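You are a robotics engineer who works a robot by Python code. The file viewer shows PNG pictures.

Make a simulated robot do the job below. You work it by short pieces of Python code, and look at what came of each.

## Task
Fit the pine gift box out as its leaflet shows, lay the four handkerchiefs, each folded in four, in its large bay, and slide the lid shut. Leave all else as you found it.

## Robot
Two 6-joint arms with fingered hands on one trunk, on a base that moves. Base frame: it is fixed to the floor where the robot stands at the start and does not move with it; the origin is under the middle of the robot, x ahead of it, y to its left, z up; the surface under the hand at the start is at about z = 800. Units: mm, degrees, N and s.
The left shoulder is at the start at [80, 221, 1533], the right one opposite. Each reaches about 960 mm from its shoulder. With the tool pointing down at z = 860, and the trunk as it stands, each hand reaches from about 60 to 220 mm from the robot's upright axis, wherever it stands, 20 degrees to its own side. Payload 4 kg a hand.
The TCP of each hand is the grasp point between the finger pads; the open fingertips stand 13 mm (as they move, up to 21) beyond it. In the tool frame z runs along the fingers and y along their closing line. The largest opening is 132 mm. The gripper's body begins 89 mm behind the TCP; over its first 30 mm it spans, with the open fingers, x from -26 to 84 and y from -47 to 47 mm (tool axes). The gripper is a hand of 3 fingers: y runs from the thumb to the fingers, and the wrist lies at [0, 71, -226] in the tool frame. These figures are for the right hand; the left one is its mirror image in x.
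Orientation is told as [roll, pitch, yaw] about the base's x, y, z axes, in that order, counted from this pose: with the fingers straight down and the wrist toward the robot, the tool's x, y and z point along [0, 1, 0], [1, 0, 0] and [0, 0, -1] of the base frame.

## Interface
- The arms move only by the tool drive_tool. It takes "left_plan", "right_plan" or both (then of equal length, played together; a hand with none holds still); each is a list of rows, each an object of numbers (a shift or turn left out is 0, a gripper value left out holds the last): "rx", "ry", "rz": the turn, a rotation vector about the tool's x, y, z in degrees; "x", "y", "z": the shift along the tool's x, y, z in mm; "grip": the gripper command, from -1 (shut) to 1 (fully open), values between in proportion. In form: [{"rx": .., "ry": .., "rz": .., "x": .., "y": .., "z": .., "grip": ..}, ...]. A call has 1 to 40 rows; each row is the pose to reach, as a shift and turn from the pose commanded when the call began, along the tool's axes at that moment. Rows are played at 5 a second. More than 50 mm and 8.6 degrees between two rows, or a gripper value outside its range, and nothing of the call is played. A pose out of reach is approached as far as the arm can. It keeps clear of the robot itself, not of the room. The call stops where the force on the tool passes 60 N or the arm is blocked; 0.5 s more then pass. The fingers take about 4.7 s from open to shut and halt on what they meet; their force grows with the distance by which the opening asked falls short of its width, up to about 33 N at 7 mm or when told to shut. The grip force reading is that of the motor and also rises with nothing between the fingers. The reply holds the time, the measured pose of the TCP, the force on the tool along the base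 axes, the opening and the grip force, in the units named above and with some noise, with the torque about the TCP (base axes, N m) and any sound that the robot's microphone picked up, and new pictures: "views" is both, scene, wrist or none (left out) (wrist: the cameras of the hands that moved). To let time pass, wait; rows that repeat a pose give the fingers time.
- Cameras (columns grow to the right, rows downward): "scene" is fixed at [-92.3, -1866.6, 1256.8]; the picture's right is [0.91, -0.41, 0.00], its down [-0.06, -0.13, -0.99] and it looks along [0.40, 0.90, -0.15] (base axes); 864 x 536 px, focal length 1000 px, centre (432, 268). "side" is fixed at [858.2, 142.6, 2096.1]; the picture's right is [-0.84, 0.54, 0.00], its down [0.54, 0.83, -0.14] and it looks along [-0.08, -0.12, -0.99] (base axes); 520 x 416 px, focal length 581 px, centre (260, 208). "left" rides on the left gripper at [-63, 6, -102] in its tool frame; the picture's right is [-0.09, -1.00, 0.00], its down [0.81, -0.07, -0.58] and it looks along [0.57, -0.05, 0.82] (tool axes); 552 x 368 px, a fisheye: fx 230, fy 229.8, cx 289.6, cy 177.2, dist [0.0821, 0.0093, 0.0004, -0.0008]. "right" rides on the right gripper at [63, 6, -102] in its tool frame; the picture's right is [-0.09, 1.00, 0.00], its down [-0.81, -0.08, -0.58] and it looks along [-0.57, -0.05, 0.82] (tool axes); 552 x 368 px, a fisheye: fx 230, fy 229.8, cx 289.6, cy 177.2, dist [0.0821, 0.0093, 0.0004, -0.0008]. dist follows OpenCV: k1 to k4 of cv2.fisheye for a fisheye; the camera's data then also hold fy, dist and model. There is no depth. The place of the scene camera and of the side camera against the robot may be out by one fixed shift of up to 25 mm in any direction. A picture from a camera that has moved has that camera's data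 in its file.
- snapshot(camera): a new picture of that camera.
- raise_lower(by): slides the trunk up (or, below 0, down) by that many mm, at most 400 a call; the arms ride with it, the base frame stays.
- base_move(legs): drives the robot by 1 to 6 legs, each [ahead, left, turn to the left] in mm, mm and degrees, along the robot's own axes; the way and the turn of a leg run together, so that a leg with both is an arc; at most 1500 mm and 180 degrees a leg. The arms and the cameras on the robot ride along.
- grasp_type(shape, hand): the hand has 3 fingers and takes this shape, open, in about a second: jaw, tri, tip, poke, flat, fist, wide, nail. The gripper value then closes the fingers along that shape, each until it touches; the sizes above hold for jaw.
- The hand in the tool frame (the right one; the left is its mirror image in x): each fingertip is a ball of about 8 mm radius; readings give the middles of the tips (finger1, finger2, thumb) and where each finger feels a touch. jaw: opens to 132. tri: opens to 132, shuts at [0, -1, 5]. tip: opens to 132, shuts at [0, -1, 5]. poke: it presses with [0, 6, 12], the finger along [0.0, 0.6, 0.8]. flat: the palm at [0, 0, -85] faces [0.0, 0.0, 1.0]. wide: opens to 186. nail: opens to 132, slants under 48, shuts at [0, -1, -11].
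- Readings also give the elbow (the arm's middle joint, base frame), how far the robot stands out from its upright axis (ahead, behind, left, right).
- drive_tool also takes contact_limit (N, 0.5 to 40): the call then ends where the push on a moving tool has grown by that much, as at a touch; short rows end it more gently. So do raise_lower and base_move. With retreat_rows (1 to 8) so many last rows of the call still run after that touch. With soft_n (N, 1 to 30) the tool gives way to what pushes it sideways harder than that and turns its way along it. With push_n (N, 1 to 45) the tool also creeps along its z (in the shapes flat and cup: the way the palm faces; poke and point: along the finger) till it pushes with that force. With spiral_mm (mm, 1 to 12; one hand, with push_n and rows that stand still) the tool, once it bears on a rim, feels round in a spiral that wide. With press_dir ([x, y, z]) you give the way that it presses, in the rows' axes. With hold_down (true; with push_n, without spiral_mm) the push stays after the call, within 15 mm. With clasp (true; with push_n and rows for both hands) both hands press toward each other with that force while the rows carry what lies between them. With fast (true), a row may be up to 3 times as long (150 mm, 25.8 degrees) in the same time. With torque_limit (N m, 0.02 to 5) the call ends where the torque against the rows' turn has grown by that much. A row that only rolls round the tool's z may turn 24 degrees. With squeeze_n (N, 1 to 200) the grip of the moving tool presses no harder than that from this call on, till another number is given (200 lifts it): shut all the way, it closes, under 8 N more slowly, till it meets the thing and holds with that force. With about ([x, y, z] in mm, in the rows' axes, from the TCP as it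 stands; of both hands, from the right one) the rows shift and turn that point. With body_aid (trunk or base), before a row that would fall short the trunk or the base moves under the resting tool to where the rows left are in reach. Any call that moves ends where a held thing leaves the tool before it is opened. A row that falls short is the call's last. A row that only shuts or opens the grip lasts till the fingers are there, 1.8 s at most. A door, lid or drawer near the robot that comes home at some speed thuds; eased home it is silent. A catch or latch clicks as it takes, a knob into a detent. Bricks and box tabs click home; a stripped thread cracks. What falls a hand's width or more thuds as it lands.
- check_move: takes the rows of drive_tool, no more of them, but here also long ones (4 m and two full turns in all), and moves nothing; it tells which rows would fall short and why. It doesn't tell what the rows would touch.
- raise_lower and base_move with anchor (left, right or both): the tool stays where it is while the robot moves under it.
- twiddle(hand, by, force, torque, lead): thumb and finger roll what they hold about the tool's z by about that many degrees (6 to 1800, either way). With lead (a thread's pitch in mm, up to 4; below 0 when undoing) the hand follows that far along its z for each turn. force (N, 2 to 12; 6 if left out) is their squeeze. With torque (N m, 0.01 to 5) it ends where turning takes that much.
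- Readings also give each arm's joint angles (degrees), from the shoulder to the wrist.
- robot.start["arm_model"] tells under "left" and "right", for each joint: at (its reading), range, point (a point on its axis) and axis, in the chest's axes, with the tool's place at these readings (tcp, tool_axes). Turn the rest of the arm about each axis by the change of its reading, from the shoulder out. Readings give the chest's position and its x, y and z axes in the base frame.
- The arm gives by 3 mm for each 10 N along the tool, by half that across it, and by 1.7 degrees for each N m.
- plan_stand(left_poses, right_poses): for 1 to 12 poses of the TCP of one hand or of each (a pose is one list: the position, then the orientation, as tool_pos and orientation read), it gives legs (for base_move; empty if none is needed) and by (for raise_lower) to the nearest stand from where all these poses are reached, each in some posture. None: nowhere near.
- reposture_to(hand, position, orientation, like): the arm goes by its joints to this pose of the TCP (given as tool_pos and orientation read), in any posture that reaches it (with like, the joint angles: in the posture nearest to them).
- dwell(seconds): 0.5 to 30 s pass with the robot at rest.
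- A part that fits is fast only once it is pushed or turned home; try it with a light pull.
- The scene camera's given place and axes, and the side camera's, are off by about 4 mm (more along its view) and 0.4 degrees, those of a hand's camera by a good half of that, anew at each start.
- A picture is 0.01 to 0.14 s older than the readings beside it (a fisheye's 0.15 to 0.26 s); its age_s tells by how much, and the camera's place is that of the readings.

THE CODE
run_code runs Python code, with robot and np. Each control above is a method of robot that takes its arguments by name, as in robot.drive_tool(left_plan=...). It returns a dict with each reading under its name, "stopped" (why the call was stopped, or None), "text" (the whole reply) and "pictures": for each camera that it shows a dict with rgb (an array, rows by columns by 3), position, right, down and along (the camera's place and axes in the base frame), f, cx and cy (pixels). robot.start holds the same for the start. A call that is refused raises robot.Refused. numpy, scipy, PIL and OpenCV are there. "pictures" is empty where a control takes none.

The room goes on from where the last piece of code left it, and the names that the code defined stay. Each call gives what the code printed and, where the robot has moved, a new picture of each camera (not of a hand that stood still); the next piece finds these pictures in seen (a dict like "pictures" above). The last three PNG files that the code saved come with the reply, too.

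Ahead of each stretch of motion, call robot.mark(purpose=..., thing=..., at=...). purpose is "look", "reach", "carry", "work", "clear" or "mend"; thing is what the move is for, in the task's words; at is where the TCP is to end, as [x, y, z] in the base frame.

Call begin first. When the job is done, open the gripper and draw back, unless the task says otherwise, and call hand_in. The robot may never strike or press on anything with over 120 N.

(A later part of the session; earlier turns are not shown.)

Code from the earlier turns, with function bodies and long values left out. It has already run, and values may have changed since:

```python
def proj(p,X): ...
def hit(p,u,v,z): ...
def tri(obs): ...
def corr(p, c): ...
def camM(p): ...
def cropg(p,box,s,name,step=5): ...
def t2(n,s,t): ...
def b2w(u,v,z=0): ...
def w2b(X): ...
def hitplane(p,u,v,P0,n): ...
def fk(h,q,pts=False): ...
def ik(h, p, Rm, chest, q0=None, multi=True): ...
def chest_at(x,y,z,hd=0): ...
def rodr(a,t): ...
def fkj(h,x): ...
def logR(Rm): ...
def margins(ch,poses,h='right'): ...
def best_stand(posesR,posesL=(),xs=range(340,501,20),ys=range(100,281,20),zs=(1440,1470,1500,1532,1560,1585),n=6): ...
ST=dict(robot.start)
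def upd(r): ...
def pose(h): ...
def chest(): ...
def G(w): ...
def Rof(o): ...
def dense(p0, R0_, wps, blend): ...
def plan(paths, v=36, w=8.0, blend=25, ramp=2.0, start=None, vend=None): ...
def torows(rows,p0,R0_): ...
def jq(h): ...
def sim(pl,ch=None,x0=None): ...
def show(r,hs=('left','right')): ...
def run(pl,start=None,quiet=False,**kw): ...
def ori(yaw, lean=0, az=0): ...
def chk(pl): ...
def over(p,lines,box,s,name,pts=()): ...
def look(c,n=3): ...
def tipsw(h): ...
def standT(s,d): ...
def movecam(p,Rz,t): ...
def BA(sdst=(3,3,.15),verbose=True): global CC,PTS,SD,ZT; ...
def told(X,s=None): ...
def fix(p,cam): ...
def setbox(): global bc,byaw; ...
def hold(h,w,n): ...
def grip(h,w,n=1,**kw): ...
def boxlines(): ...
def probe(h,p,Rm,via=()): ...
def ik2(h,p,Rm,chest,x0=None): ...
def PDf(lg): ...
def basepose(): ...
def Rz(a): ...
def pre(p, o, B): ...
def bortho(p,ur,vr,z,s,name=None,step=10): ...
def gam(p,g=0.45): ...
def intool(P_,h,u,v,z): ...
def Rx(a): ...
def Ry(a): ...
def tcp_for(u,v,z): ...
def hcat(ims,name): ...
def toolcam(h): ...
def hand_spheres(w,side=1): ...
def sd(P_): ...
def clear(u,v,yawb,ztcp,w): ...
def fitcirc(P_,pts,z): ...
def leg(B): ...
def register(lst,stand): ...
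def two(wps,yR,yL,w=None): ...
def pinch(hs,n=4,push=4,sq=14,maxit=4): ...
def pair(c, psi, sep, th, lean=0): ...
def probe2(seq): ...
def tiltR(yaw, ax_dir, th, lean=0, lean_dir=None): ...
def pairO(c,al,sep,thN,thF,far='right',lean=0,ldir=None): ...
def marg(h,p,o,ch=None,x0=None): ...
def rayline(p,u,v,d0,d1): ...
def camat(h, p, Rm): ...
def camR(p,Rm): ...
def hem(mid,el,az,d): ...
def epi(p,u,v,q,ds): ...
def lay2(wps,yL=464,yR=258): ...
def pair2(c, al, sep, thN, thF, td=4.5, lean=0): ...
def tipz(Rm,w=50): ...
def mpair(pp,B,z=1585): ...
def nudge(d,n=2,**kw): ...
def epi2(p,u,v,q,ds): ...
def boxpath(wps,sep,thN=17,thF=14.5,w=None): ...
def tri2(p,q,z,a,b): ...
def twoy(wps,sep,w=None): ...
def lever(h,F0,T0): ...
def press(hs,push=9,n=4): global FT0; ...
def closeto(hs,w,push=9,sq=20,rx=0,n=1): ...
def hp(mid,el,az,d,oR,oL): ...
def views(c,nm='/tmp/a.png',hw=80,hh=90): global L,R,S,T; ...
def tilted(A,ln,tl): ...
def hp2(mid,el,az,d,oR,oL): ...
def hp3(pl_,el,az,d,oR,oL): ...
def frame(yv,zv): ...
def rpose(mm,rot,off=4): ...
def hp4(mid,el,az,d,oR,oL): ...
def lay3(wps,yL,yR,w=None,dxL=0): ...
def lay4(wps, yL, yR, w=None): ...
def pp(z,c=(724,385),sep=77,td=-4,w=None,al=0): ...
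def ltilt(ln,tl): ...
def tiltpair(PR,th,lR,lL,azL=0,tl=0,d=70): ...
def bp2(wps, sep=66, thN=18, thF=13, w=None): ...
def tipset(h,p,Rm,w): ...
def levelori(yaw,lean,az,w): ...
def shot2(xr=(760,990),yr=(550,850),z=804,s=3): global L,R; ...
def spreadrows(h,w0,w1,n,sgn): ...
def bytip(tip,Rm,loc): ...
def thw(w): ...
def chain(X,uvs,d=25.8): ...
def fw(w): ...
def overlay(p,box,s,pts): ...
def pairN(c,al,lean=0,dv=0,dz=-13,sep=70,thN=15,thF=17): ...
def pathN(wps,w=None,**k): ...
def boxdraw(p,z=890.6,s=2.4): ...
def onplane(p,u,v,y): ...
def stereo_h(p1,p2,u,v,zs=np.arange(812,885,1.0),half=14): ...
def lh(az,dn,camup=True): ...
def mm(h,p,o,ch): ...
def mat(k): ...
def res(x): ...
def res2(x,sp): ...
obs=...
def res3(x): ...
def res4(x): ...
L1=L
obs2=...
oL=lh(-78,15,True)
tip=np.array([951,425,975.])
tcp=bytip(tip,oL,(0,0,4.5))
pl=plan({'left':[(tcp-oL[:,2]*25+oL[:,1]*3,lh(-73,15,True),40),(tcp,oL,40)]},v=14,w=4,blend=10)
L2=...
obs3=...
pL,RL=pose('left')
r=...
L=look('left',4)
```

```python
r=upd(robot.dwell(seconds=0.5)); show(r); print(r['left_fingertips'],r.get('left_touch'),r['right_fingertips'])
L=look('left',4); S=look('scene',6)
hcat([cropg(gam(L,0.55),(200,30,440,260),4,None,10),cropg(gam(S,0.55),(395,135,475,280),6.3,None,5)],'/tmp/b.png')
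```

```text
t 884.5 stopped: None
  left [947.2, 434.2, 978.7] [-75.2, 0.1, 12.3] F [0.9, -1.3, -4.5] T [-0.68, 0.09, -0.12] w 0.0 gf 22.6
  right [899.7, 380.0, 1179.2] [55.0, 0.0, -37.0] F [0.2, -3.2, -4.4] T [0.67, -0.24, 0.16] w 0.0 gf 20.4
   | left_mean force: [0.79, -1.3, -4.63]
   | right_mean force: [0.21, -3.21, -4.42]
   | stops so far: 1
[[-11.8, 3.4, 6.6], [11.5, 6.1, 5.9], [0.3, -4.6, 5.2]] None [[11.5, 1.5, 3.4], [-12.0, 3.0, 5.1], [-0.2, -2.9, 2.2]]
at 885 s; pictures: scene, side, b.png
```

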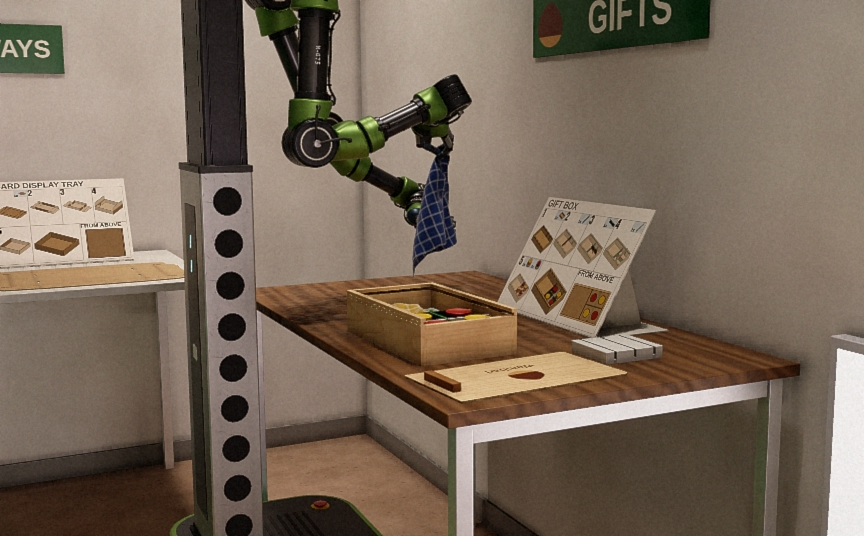

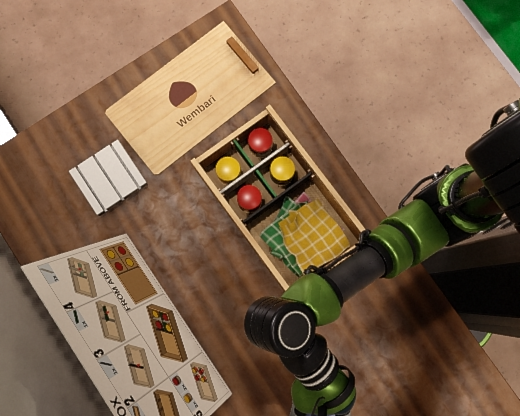

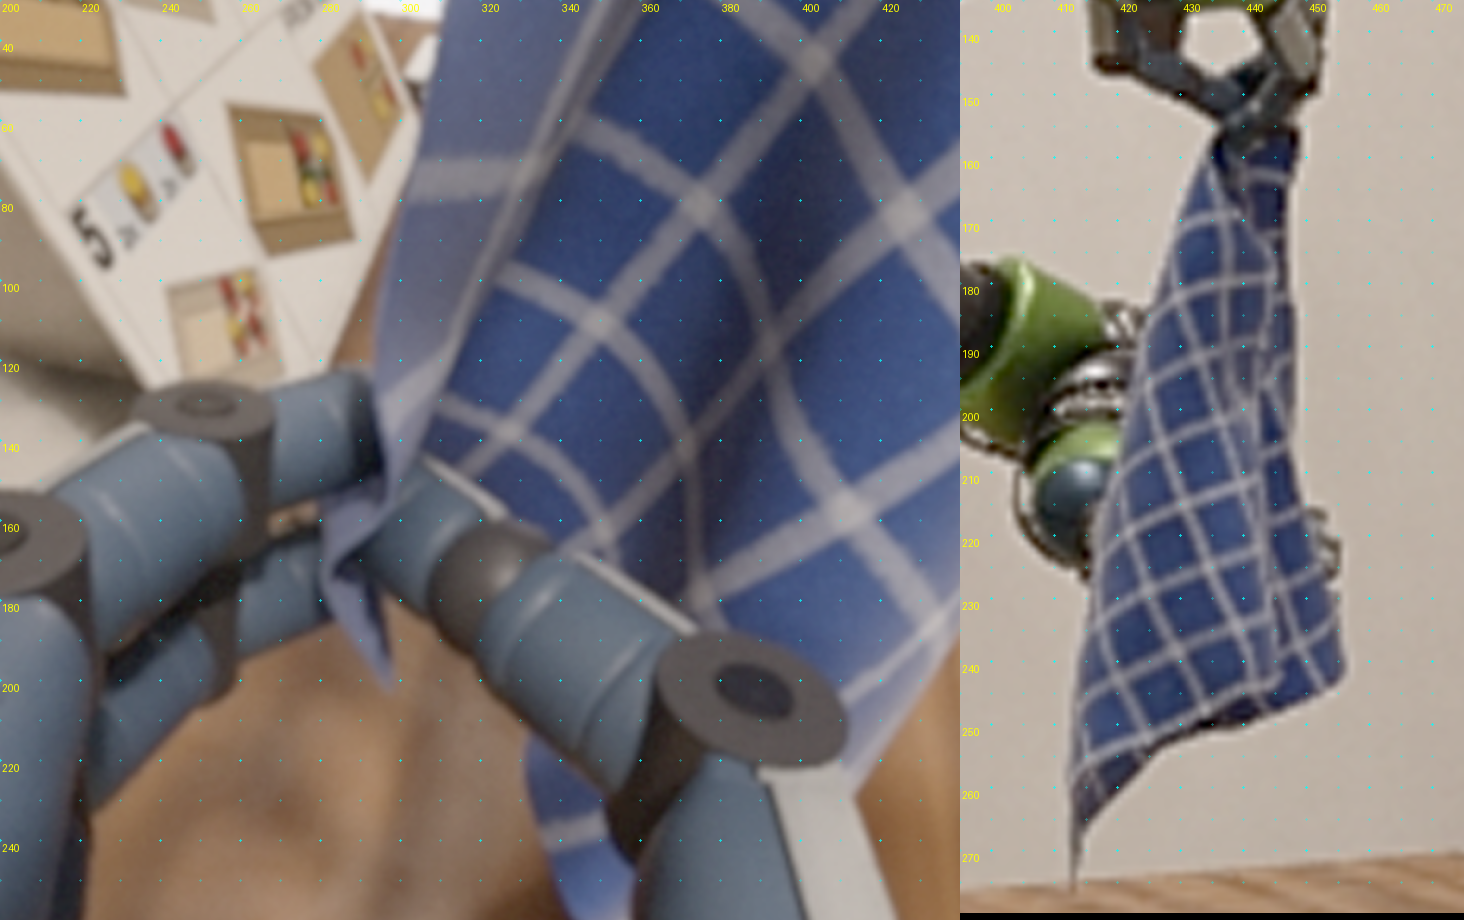

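```python
import linecache
ks=sorted([k for k in linecache.cache if k.startswith('code')],key=lambda s:int(s[4:]))
print(ks[0],ks[-1],len(ks))
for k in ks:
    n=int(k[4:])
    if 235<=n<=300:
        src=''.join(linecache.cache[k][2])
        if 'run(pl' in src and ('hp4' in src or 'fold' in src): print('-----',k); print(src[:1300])
```

```text
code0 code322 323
at 885 s; pictures: none, as the robot has not moved
```

```python
locR=np.array([-10,0,10.]); locL=np.array([0,0,5.])
pR,oR=pose('right'); pL,oL=pose('left'); print(np.linalg.norm(pR+oR@locR-pL-oL@locL))
def hp5(mid,el,az,d,oR,oL):
    a,b=hp4(mid,el,az,d,oR,oL); return (a[0]-oR@locR,oR,None),(b[0]-oL@locL,oL,None)
W=[hp5((942,440,1080),-46,62,195,ori(-62,42,52),ori(12,56,-62)),
   hp5((962,478,1086),-21,80,195,ori(-92,28,45),ori(15,40,-35)),
   hp5((975,505,1088),0,90,195,ori(-118,18,35),ori(18,30,-8))]
pl=plan({'right':[w[0] for w in W],'left':[w[1] for w in W]},v=16,w=4.5)
print(len(pl['left']),[int(np.linalg.norm(a[0]+a[1]@locL-b[0]-b[1]@locR)) for a,b in zip(pl['left'],pl['right'])])
print(W[-1][0][0],W[-1][1][0]); chk(pl)
```

```text
199.3964990297945
22 [198, 196, 193, 192, 191, 191, 191, 190, 189, 189, 188, 189, 190, 191, 192, 191, 191, 191, 191, 192, 194, 194]
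[ 981.12  400.91 1098.91] [ 972.52  602.85 1092.33]
right 22 rows; margins [6, 7, 8, 9, 11, 12, 14, 16, 19, 21, 23, 24, 24, 25, 26, 26, 26, 27, 28, 29, 29, 29] end [-18.  -2. 113.  34. -65. 131.] max dj 5
left 22 rows; margins [1, 1, 1, 1, 1, 1, 1, 1, 1, 1, 0, 0, 0, -1, -1, -3, -4, -5, -7, -9, -10, -10] end [   1.    0.  115.   18. -123.   21.] max dj 7
left hand would fall short: row 17, 18, 19, 20, 21, 22 (row 17: joint 5 at its end (1 is at the shoulder); short by 9.0 mm and 3.0 degrees; no clear posture reaches the last pose from here; it does with the base 141.0 mm ahead and 141.0 to the left; it does with the tool turned by [11.0, -7.0, 7.0] degrees about the base axes; with body_aid the robot looks for a place from which the rows are in reach)
at 885 s; pictures: scene, side
```

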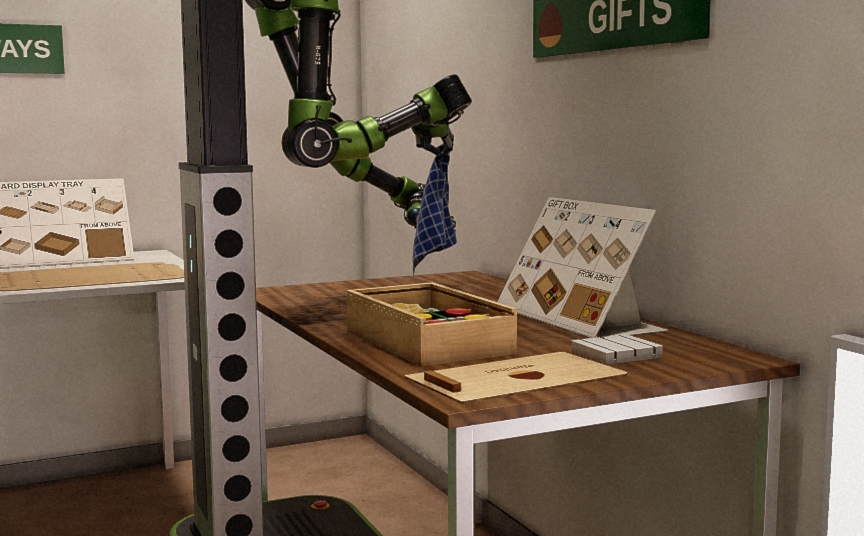

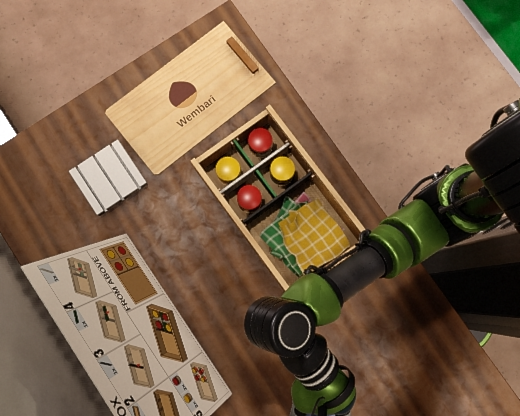

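```python
pts=[(972,603,1092),(1000,603,1040),(900,603,950),(830,603,900),(900,603,880),(990,603,826)]
for yaw in (15,30,45):
    for ln,az in ((30,0),(40,0),(50,0),(30,-30),(45,-30),(30,30),(15,0)):
        print(yaw,ln,az,[marg('left',p,ori(yaw,ln,az),x0=np.array([1,0,115,18,-110,21.])) for p in pts])
```

```text
15 30 0 [-10, -1, 13, 9, 20, 36]
15 40 0 [1, 10, 12, 4, 15, 32]
15 50 0 [15, 21, 7, 0, 11, 28]
15 30 -30 [-15, -6, 6, 8, 17, 30]
15 45 -30 [-2, 6, 9, 0, 12, 32]
15 30 30 [-15, -5, 8, 13, 20, 33]
15 15 0 [-24, -15, -3, 6, 9, 24]
30 30 0 [-6, 2, 16, 7, 18, 36]
30 40 0 [5, 13, 11, 2, 14, 31]
30 50 0 [17, 20, 6, -2, 10, 27]
30 30 -30 [-11, -3, 7, 6, 17, 30]
30 45 -30 [-1, 7, 8, 1, 12, 33]
30 30 30 [-10, -1, 14, 11, 22, 37]
30 15 0 [-20, -11, 1, 9, 12, 26]
45 30 0 [0, 8, 14, 5, 16, 34]
45 40 0 [11, 19, 8, 0, 11, 29]
45 50 0 [14, 18, 4, -4, 8, 26]
45 30 -30 [-6, 1, 10, 5, 17, 31]
45 45 -30 [3, 9, 8, 2, 12, 33]
45 30 30 [-3, 6, 18, 9, 20, 37]
45 15 0 [-13, -5, 6, 13, 16, 29]
at 885 s; pictures: none, as the robot has not moved
```

```python
for B in ((230,413),(200,413),(200,450)):
    ch=chest_at(B[0],B[1],1584,0); print(B)
    pts=[(700,490,1092),(680,490,1040),(700,490,975),(780,490,910),(865,490,900),(770,490,880),(700,490,826)]
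    for yaw,ln,az in ((20,30,0),(20,40,0),(20,50,0),(10,60,0)):
        print('  L',yaw,ln,az,[marg('left',p,ori(yaw,ln,az),ch,x0=np.array([1,0,115,18,-110,21.])) for p in pts])
    for yaw,ln,az in ((-118,18,35),(-130,25,0),(-110,25,0)):
        print('  R',yaw,ln,az,[marg('right',(p[0],p[1]-200,p[2]),ori(yaw,ln,az),ch,x0=np.array([-18,-2,113,34,-65,131.])) for p in pts])
```

```text
(230, 413)
  L 20 30 0 [-5, 4, 14, 26, 34, 31, 33]
  L 20 40 0 [7, 16, 22, 35, 42, 35, 28]
  L 20 50 0 [18, 14, 17, 30, 44, 30, 25]
  L 10 60 0 [14, 11, 15, 28, 42, 28, 24]
  R -118 18 35 [19, 15, 18, 33, 49, 33, 26]
  R -130 25 0 [12, 9, 12, 27, 41, 27, 21]
  R -110 25 0 [15, 11, 15, 29, 44, 29, 23]
(200, 413)
  L 20 30 0 [-5, 4, 14, 27, 31, 32, 37]
  L 20 40 0 [6, 15, 26, 37, 43, 39, 33]
  L 20 50 0 [19, 18, 21, 35, 49, 35, 29]
  L 10 60 0 [18, 15, 18, 32, 47, 33, 28]
  R -118 18 35 [24, 20, 23, 38, 38, 38, 31]
  R -130 25 0 [17, 13, 17, 31, 47, 32, 26]
  R -110 25 0 [20, 16, 19, 34, 49, 34, 27]
(200, 450)
  L 20 30 0 [-3, 5, 16, 29, 24, 34, 40]
  L 20 40 0 [7, 16, 27, 39, 39, 42, 35]
  L 20 50 0 [20, 21, 24, 37, 45, 37, 32]
  L 10 60 0 [21, 18, 21, 35, 45, 36, 31]
  R -118 18 35 [22, 17, 21, 36, 38, 36, 29]
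  R -130 25 0 [16, 12, 16, 31, 46, 31, 25]
  R -110 25 0 [19, 15, 18, 33, 49, 33, 26]
at 885 s; pictures: none, as the robot has not moved
```

```python
robot.mark(purpose='carry',thing='blue handkerchief',at=[690,300,1098])
r=upd(robot.base_move(legs=[leg((212,413,0))])); show(r); print(basepose(),ST['left_fingertips'],ST['right_fingertips'])
pR,oR=pose('right'); pL,oL=pose('left'); m0=(pR+oR@locR+pL+oL@locL)/2; print(m0)
W=[hp5((670,404,1078),-46,62,195,ori(-62,42,52),ori(12,62,-58)),
   hp5((682,401,1084),-21,80,195,ori(-92,28,45),ori(15,52,-28)),
   hp5((692,398,1086),0,90,195,ori(-118,18,35),ori(18,46,-4))]
pl=plan({'right':[w[0] for w in W],'left':[w[1] for w in W]},v=16,w=4.5)
print(len(pl['left']),[int(np.linalg.norm(a[0]+a[1]@locL-b[0]-b[1]@locR)) for a,b in zip(pl['left'],pl['right'])])
print(W[-1][0][0],W[-1][1][0]); chk(pl)
```

```text
t 887.1 stopped: None
  left [685.8, 435.4, 979.3] [-75.2, -0.1, 12.3] F [1.0, -1.1, -4.6] T [-0.81, 0.08, -0.16] w 0.0 gf 21.6
  right [637.7, 380.8, 1180.2] [55.1, -0.1, -37.0] F [0.7, -3.8, -5.3] T [0.78, -0.24, 0.27] w 0.0 gf 20.3
   | stops so far: 1
[219.7 412.1   0.1] [[-11.8, 3.4, 6.6], [11.5, 6.1, 5.9], [0.3, -4.6, 5.2]] [[11.5, 1.5, 3.4], [-12.0, 3.0, 5.1], [-0.2, -2.9, 2.2]]
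[ 663.02  406.72 1072.15]
22 [199, 196, 194, 192, 191, 191, 190, 190, 189, 189, 188, 189, 189, 190, 190, 190, 190, 191, 191, 192, 194, 194]
[ 698.12  293.91 1096.91] [ 688.41  495.75 1089.47]
right 22 rows; margins [6, 6, 6, 7, 7, 8, 8, 10, 11, 13, 15, 17, 19, 20, 20, 20, 21, 21, 22, 22, 23, 23] end [ -0.  -8. 118.  45. -75. 118.] max dj 4
left 22 rows; margins [1, 2, 3, 5, 6, 8, 10, 12, 13, 15, 16, 18, 20, 19, 18, 18, 19, 19, 18, 16, 15, 14] end [-20. -11. 121.  11. -99.  35.] max dj 7
every row is in reach
at 888 s; pictures: scene, right, left, side
```

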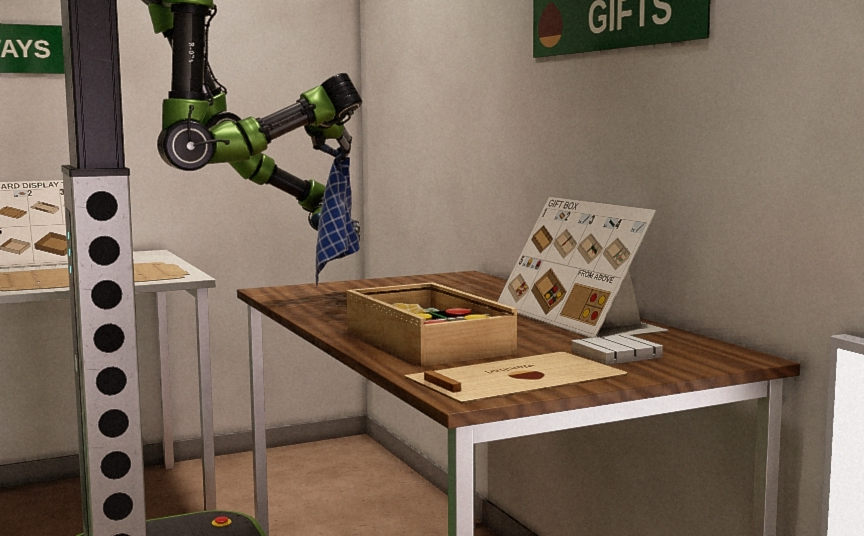

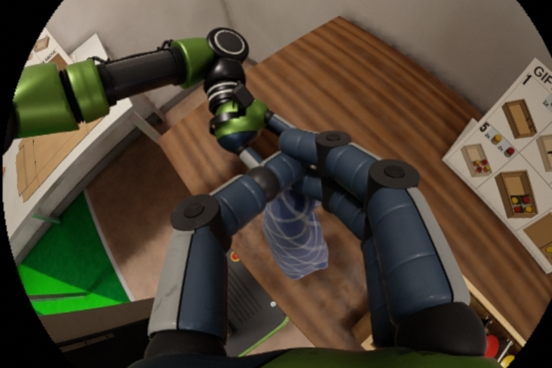

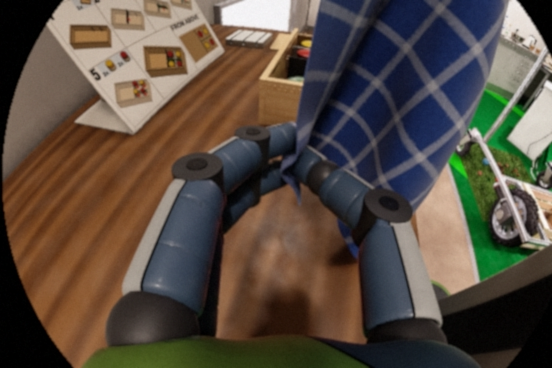

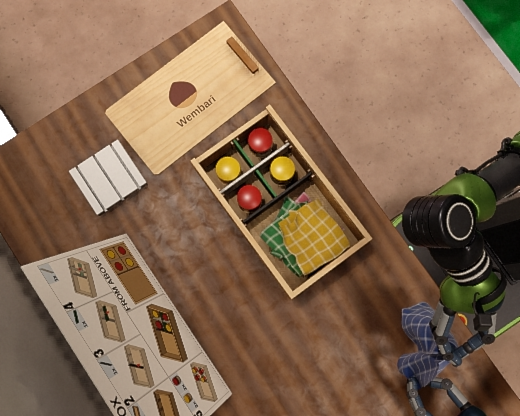

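```python
robot.mark(purpose='work',thing='blue handkerchief',at=[698,294,1097])
r=run(pl); r=upd(robot.dwell(seconds=1.5)); print(ST['left_fingertips'],ST['right_fingertips'])
views([692,398,980],hh=90)
```

```text
t 893.8 stopped: None
  right [699.5, 293.7, 1096.3] [8.4, 16.2, -116.8] F [-0.7, -1.6, -0.2] T [0.2, -0.12, 0.05] w 0.0 gf 20.2
  left [690.2, 495.3, 1088.6] [-21.5, -41.8, 26.3] F [1.3, -2.8, -0.6] T [0.37, 0.1, 0.2] w 0.0 gf 22.0
   | left joints allow a turn about the tool's z of: [220.0, -110.0]
   | right joints allow a turn about the tool's z of: [40.0, -60.0]
   | stops so far: 1
[[-11.8, 3.4, 6.6], [11.8, 5.6, 5.0], [-0.4, -3.9, 4.1]] [[11.5, 1.5, 3.4], [-12.0, 3.0, 5.1], [-0.2, -2.9, 2.2]]
at 895 s; pictures: scene, right, left, side, a.png, b.png
```

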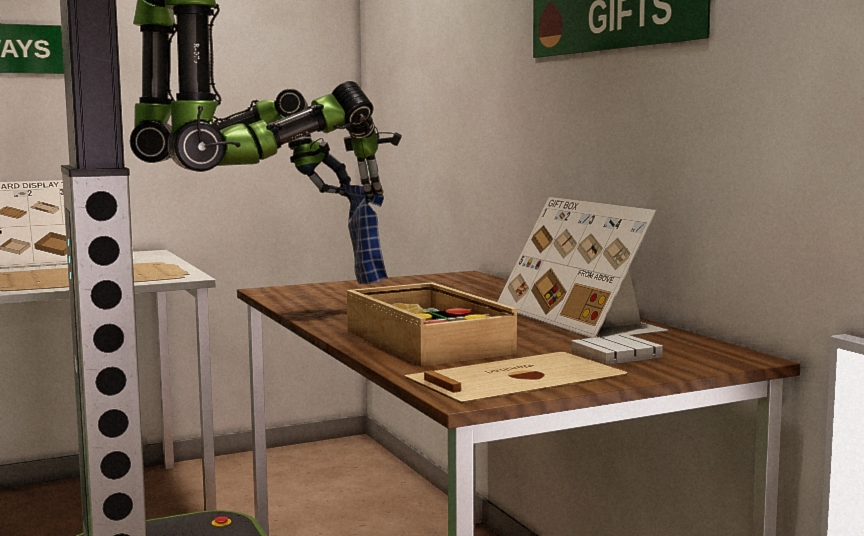

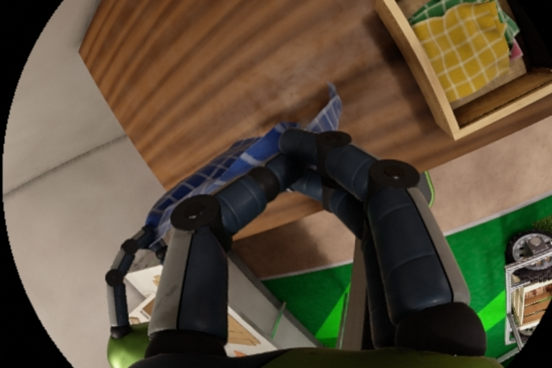

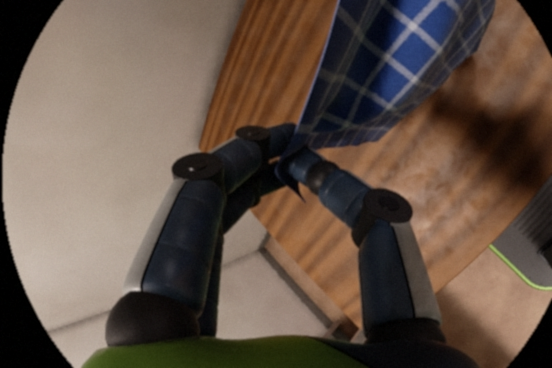

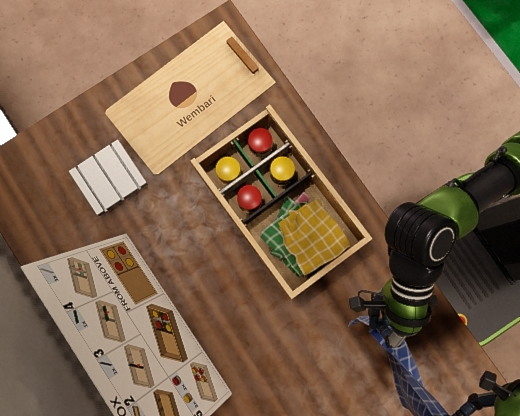

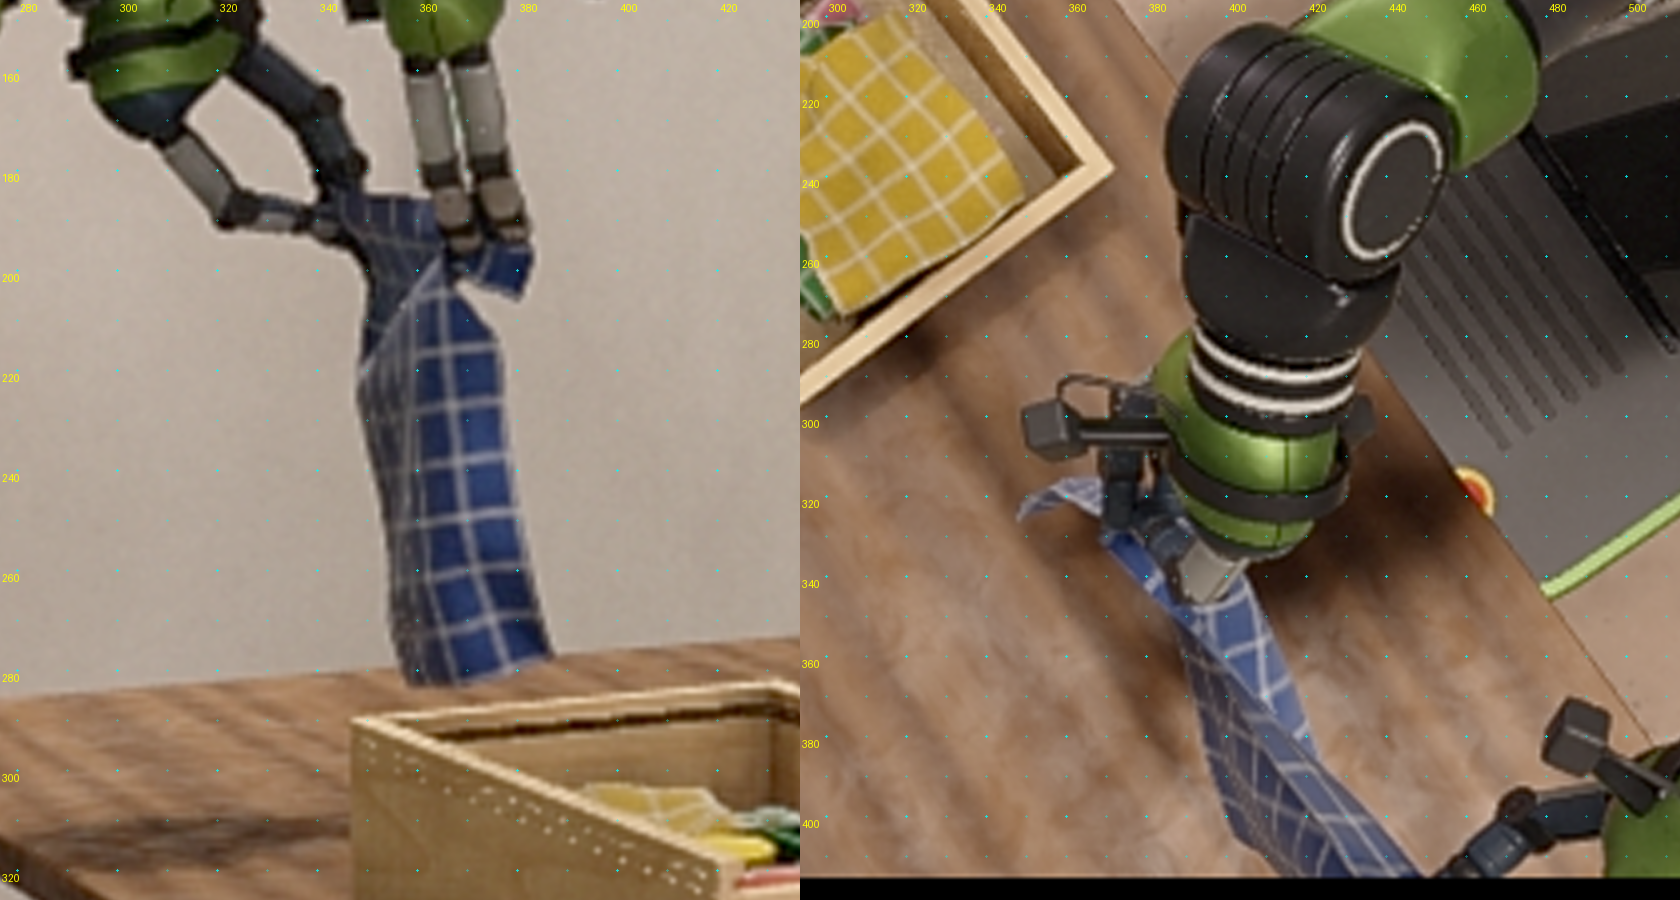

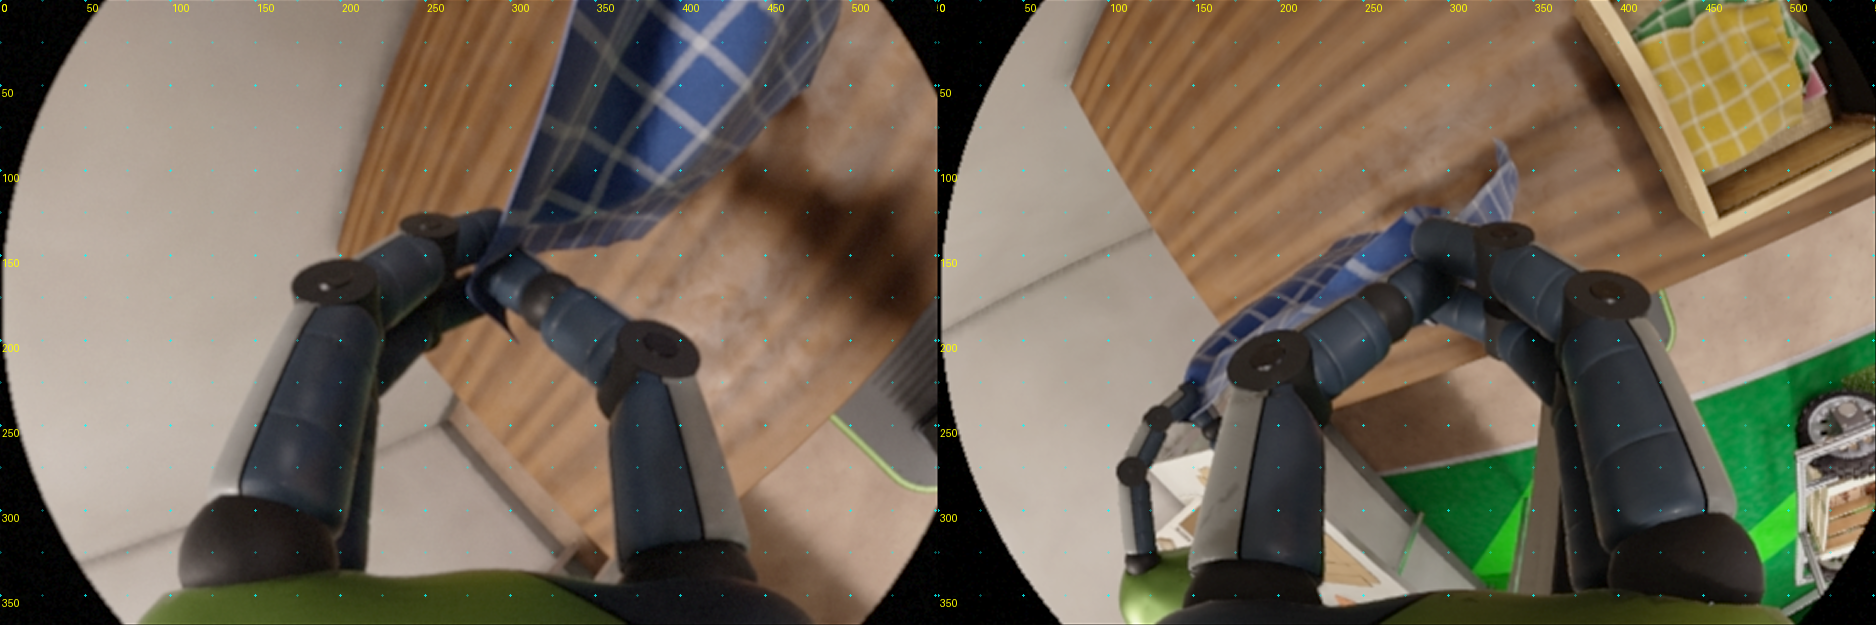

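```python
S=look('scene',8); R=look('right',5); T=look('side',6); L=look('left',4)
a=cropg(gam(S,0.5),(335,170,395,290),7.8,None,10)
c=cropg(gam(T,0.55),(340,300,460,416),8,None,10)
hcat([a,c],'/tmp/a.png')
hcat([cropg(gam(R,0.5),(130,70,350,260),4.6,None,10),cropg(gam(L,0.5),(270,0,510,210),3.5,None,10)],'/tmp/b.png')
print(tri([(S,387,276),(T,349,323),(R,327,82)]))
```

```text
(array([726.39, 289.89, 895.54]), [array([-0.4, -0.1]), array([-0.3,  1.1]), array([ 1.6, -0.2])])
at 895 s; pictures: a.png, b.png
```

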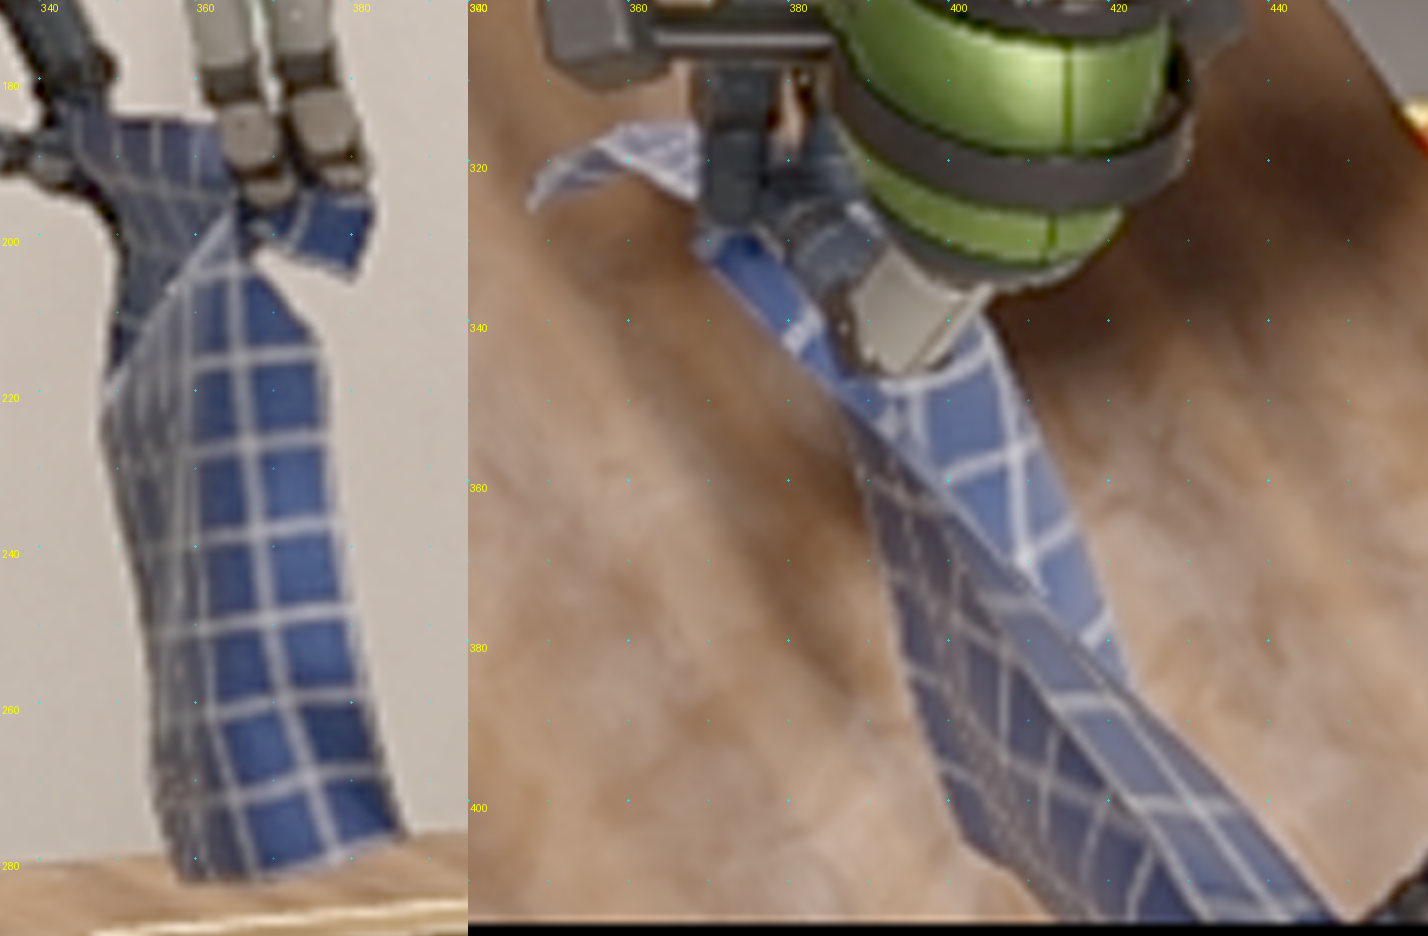

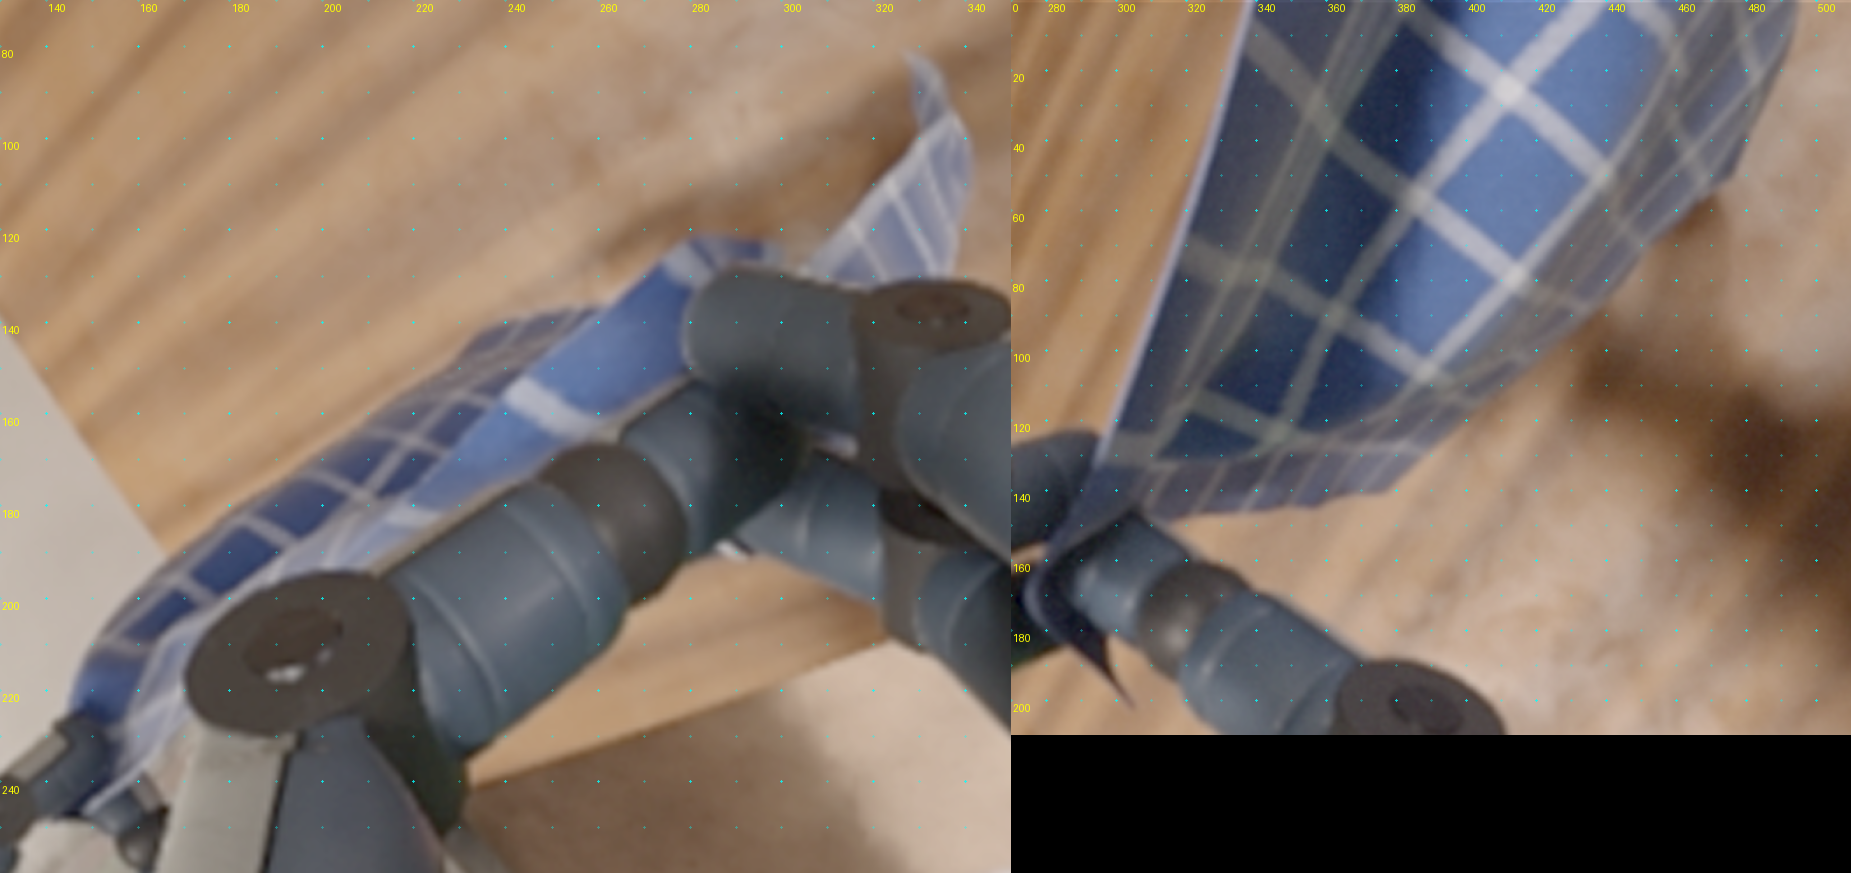

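```python
for z in (850,860,870,880): 
    q=hit(L,378,138,z); print(z,q,proj(S,q),proj(T,q),proj(R,q))
for z in (860,870,880,890): 
    q=hit(T,401,404,z); print('T',z,q,proj(S,q),proj(L,q),proj(R,q))
print(tipsw('left'),tipsw('right'))
print(tri([(S,382,195),(T,369,329),(R,283,120)]),tri([(S,380,205),(T,369,329)]))
hcat([cropg(gam(L,0.45),(290,100,400,170),11,None,5)],'/tmp/b.png')
```

```text
850 [725.66 498.44 850.  ] [356.49 282.15] [402.69 408.88] [232.74 139.99]
860 [722.83 496.8  860.  ] [355.58 278.42] [404.54 408.35] [231.48 142.69]
870 [720.   495.15 870.  ] [354.68 274.68] [406.42 407.8 ] [230.17 145.51]
880 [717.17 493.51 880.  ] [353.77 270.92] [408.33 407.26] [228.81 148.45]
T 860 [723.96 485.82 860.  ] [357.48 279.01] [381.58 131.03] [235.28 139.5 ]
T 870 [724.94 483.04 870.  ] [358.15 275.21] [379.92 128.57] [233.28 140.18]
T 880 [725.91 480.26 880.  ] [358.83 271.41] [378.15 125.96] [231.18 140.9 ]
T 890 [726.89 477.48 890.  ] [359.5  267.59] [376.27 123.2 ] [228.98 141.65]
[array([ 699.49,  484.95, 1089.51]), array([ 695.25,  508.  , 1085.64]), array([ 690.62,  493.41, 1083.27])] [array([ 709.46,  287.38, 1094.26]), array([ 688.93,  297.74, 1088.93]), array([ 700.94,  296.58, 1094.99])]
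(array([ 720.2 ,  292.29, 1084.21]), [array([0.7, 0.2]), array([ 0.1, -0.2]), array([-0.2,  2.5])]) (array([ 716.36,  296.39, 1061.07]), [array([0.6, 0.1]), array([ 0.8, -0.2])])
at 895 s; pictures: b.png
```

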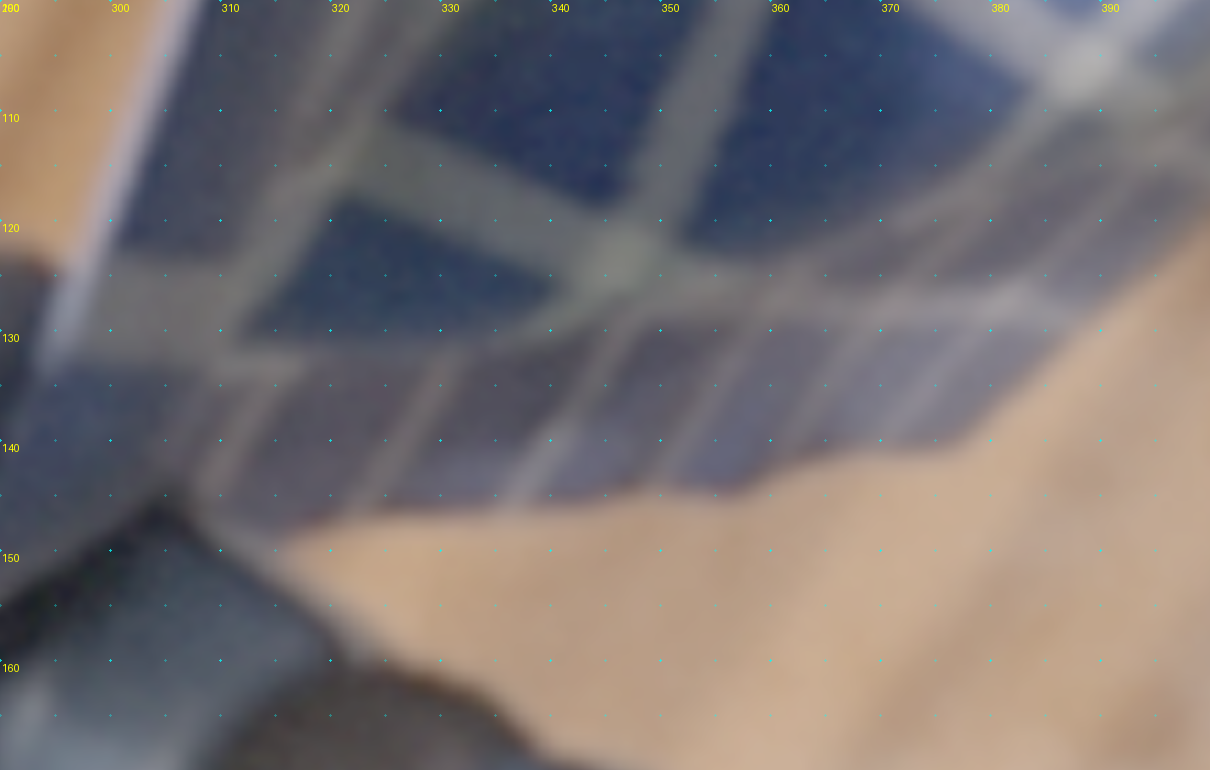

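```python
def rh(az,dn): return ori(az-90,90-dn,az)
print(np.round(rh(45,20),2))
for p in [(760,480,1185),(800,480,1185),(800,540,1185)]:
    print(p,[(az,ln,marg('left',p,ori(az-90,ln,az))) for az in (0,20,45,70) for ln in (45,55)])
for p in [(710,430,965),(750,430,965),(750,490,965)]:
    print(p,[(az,marg('right',p,rh(az,15),x0=np.array([-10,0,90,0,-60,40.]))) for az in (-30,-10,10,30,45,60,80,100)])
```

```text
[[ 0.24  0.71  0.66]
 [ 0.24 -0.71  0.66]
 [ 0.94 -0.   -0.34]]
(760, 480, 1185) [(0, 45, 11), (0, 55, 17), (20, 45, -6), (20, 55, -2), (45, 45, -24), (45, 55, -21), (70, 45, -38), (70, 55, -36)]
(800, 480, 1185) [(0, 45, 14), (0, 55, 21), (20, 45, -3), (20, 55, 2), (45, 45, -21), (45, 55, -18), (70, 45, -33), (70, 55, -31)]
(800, 540, 1185) [(0, 45, 19), (0, 55, 27), (20, 45, 2), (20, 55, 7), (45, 45, -17), (45, 55, -14), (70, 45, -32), (70, 55, -30)]
(710, 430, 965) [(-30, -46), (-10, 25), (10, 20), (30, 23), (45, 29), (60, 21), (80, 9), (100, -99)]
(750, 430, 965) [(-30, -50), (-10, 29), (10, 25), (30, 29), (45, 36), (60, 21), (80, -99), (100, -99)]
(750, 490, 965) [(-30, -54), (-10, 36), (10, 27), (30, 32), (45, 38), (60, 28), (80, -99), (100, -99)]
at 895 s; pictures: none, as the robot has not moved
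```

```python
def hp6(pl_,el,az,d,oR,oL):
    u=np.array([np.cos(np.radians(el))*np.cos(np.radians(az)),np.cos(np.radians(el))*np.sin(np.radians(az)),np.sin(np.radians(el))]); pl_=np.array(pl_,float)
    return (pl_-u*d-oR@locR,oR,None),(pl_-oL@locL,oL,None)
W=[hp6((725,490,1128),20,76,190,ori(-112,32,32),ori(-12,49,-3)),
   hp6((760,480,1162),39,56,183,ori(-98,50,28),ori(-48,52,0)),
   hp6((795,470,1180),54,36,175,ori(-78,66,22),ori(-86,50,3))]
pl=plan({'right':[w[0] for w in W],'left':[w[1] for w in W]},v=20,w=6.5)
print(len(pl['left']),[int(np.linalg.norm(a[0]+a[1]@locL-b[0]-b[1]@locR)) for a,b in zip(pl['left'],pl['right'])])
def handpts(h,p,Rm):
    sg=1 if h=='right' else -1
    loc=np.array([[0,0,0],[0,35,-45],[0,-35,-45],[0,0,-100],[sg*65,6,-102],[0,30,-160],[0,71,-226]],float); rad=np.array([15,18,15,48,25,48,55])
    return p+loc@Rm.T,rad
def gap(a,b):
    A,ra=handpts('left',*a[:2]); B,rb=handpts('right',*b[:2]); return round((np.linalg.norm(A[:,None]-B[None],axis=2)-ra[:,None]-rb[None]).min())
print([gap(a,b) for a,b in zip(pl['left'],pl['right'])]); print(W[-1][0][0]); chk(pl)
```

```text
19 [193, 191, 188, 187, 186, 185, 184, 183, 181, 180, 180, 179, 178, 177, 176, 175, 174, 174, 175]
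[96, 91, 85, 81, 77, 74, 70, 66, 63, 62, 61, 61, 60, 61, 62, 61, 58, 56, 56]
[ 707.68  406.01 1051.49]
right 19 rows; margins [22, 21, 19, 17, 15, 14, 13, 12, 11, 11, 10, 10, 10, 11, 11, 12, 13, 13, 14] end [-16. -18. 100.  81. -46.  24.] max dj 6
left 19 rows; margins [14, 11, 8, 6, 4, 2, 1, 0, 0, 0, 1, 2, 3, 4, 6, 8, 10, 12, 13] end [ -36.    7.  108.  -61. -100.  -51.] max dj 6
every row is in reach
at 895 s; pictures: scene, side
```

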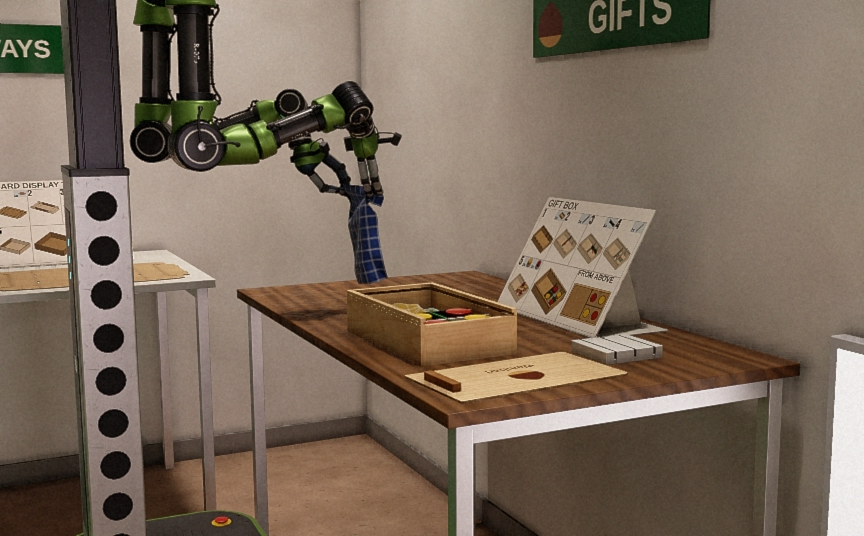

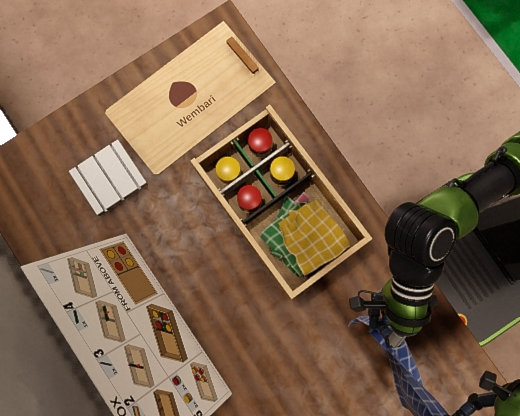

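```python
W=[hp6((725,490,1128),20,76,190,ori(-112,32,32),ori(-12,55,-6)),
   hp6((760,480,1162),39,56,183,ori(-98,50,28),ori(-48,58,-3)),
   hp6((795,470,1180),54,36,175,ori(-78,66,22),ori(-86,50,3))]
pl=plan({'right':[w[0] for w in W],'left':[w[1] for w in W]},v=20,w=6.5)
robot.mark(purpose='mend',thing='blue handkerchief, bunched corner',at=[708,406,1051])
if chk(pl):
    r=run(pl); print(ST['left_fingertips'],ST['right_fingertips'])
    if ST['left_fingertips'][1][1]-ST['left_fingertips'][2][1]>6:
        p0,R0=pose('right')
        pl=plan({'right':[(p0+[-2,-1,-3],R0,24),((672,402,1005),rh(24,20),34)]},v=[1.3,16],blend=2,ramp=1); print(len(pl['right']))
        r=run(pl); r=upd(robot.dwell(seconds=2.0)); print(ST['left_fingertips'])
    views([780,460,1020],hh=100)
```

```text
right 19 rows; margins [22, 21, 19, 17, 15, 14, 13, 12, 11, 10, 10, 10, 10, 11, 11, 12, 13, 13, 14] end [-16. -18. 100.  81. -46.  24.] max dj 7
left 19 rows; margins [14, 13, 12, 11, 11, 11, 9, 8, 8, 8, 9, 9, 8, 8, 9, 10, 11, 12, 13] end [ -36.    7.  108.  -61. -100.  -51.] max dj 6
every row is in reach
t 899.7 stopped: None
  right [707.5, 405.3, 1050.4] [65.3, 8.9, -72.2] F [-1.4, -5.8, -3.5] T [0.46, -0.53, 0.57] w 0.0 gf 20.1
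  left [791.6, 469.0, 1182.6] [49.8, -0.5, -86.2] F [0.9, -2.7, 0.3] T [0.3, 0.14, 0.32] w 0.0 gf 22.1
   | left joints allow a turn about the tool's z of: [110.0, -30.0]
   | right joints allow a turn about the tool's z of: [60.0, -280.0]
   | stops so far: 1
[[-11.8, 1.5, 5.9], [11.6, 5.6, 5.9], [-0.5, -2.9, 4.3]] [[11.5, 1.5, 3.4], [-12.1, 3.9, 5.2], [-0.2, -2.9, 2.2]]
8
t 902.8 stopped: None
  right [671.7, 401.9, 1005.5] [70.1, 0.0, -65.9] F [-1.0, -5.3, -3.3] T [0.39, -0.48, 0.54] w 33.3 gf 0.0
   | right joints allow a turn about the tool's z of: [60.0, -260.0]
   | stops so far: 1
[[-11.8, 1.5, 5.9], [11.6, 5.6, 5.9], [-0.5, -2.9, 4.3]]
at 906 s; pictures: scene, right, left, side, a.png, b.png
```

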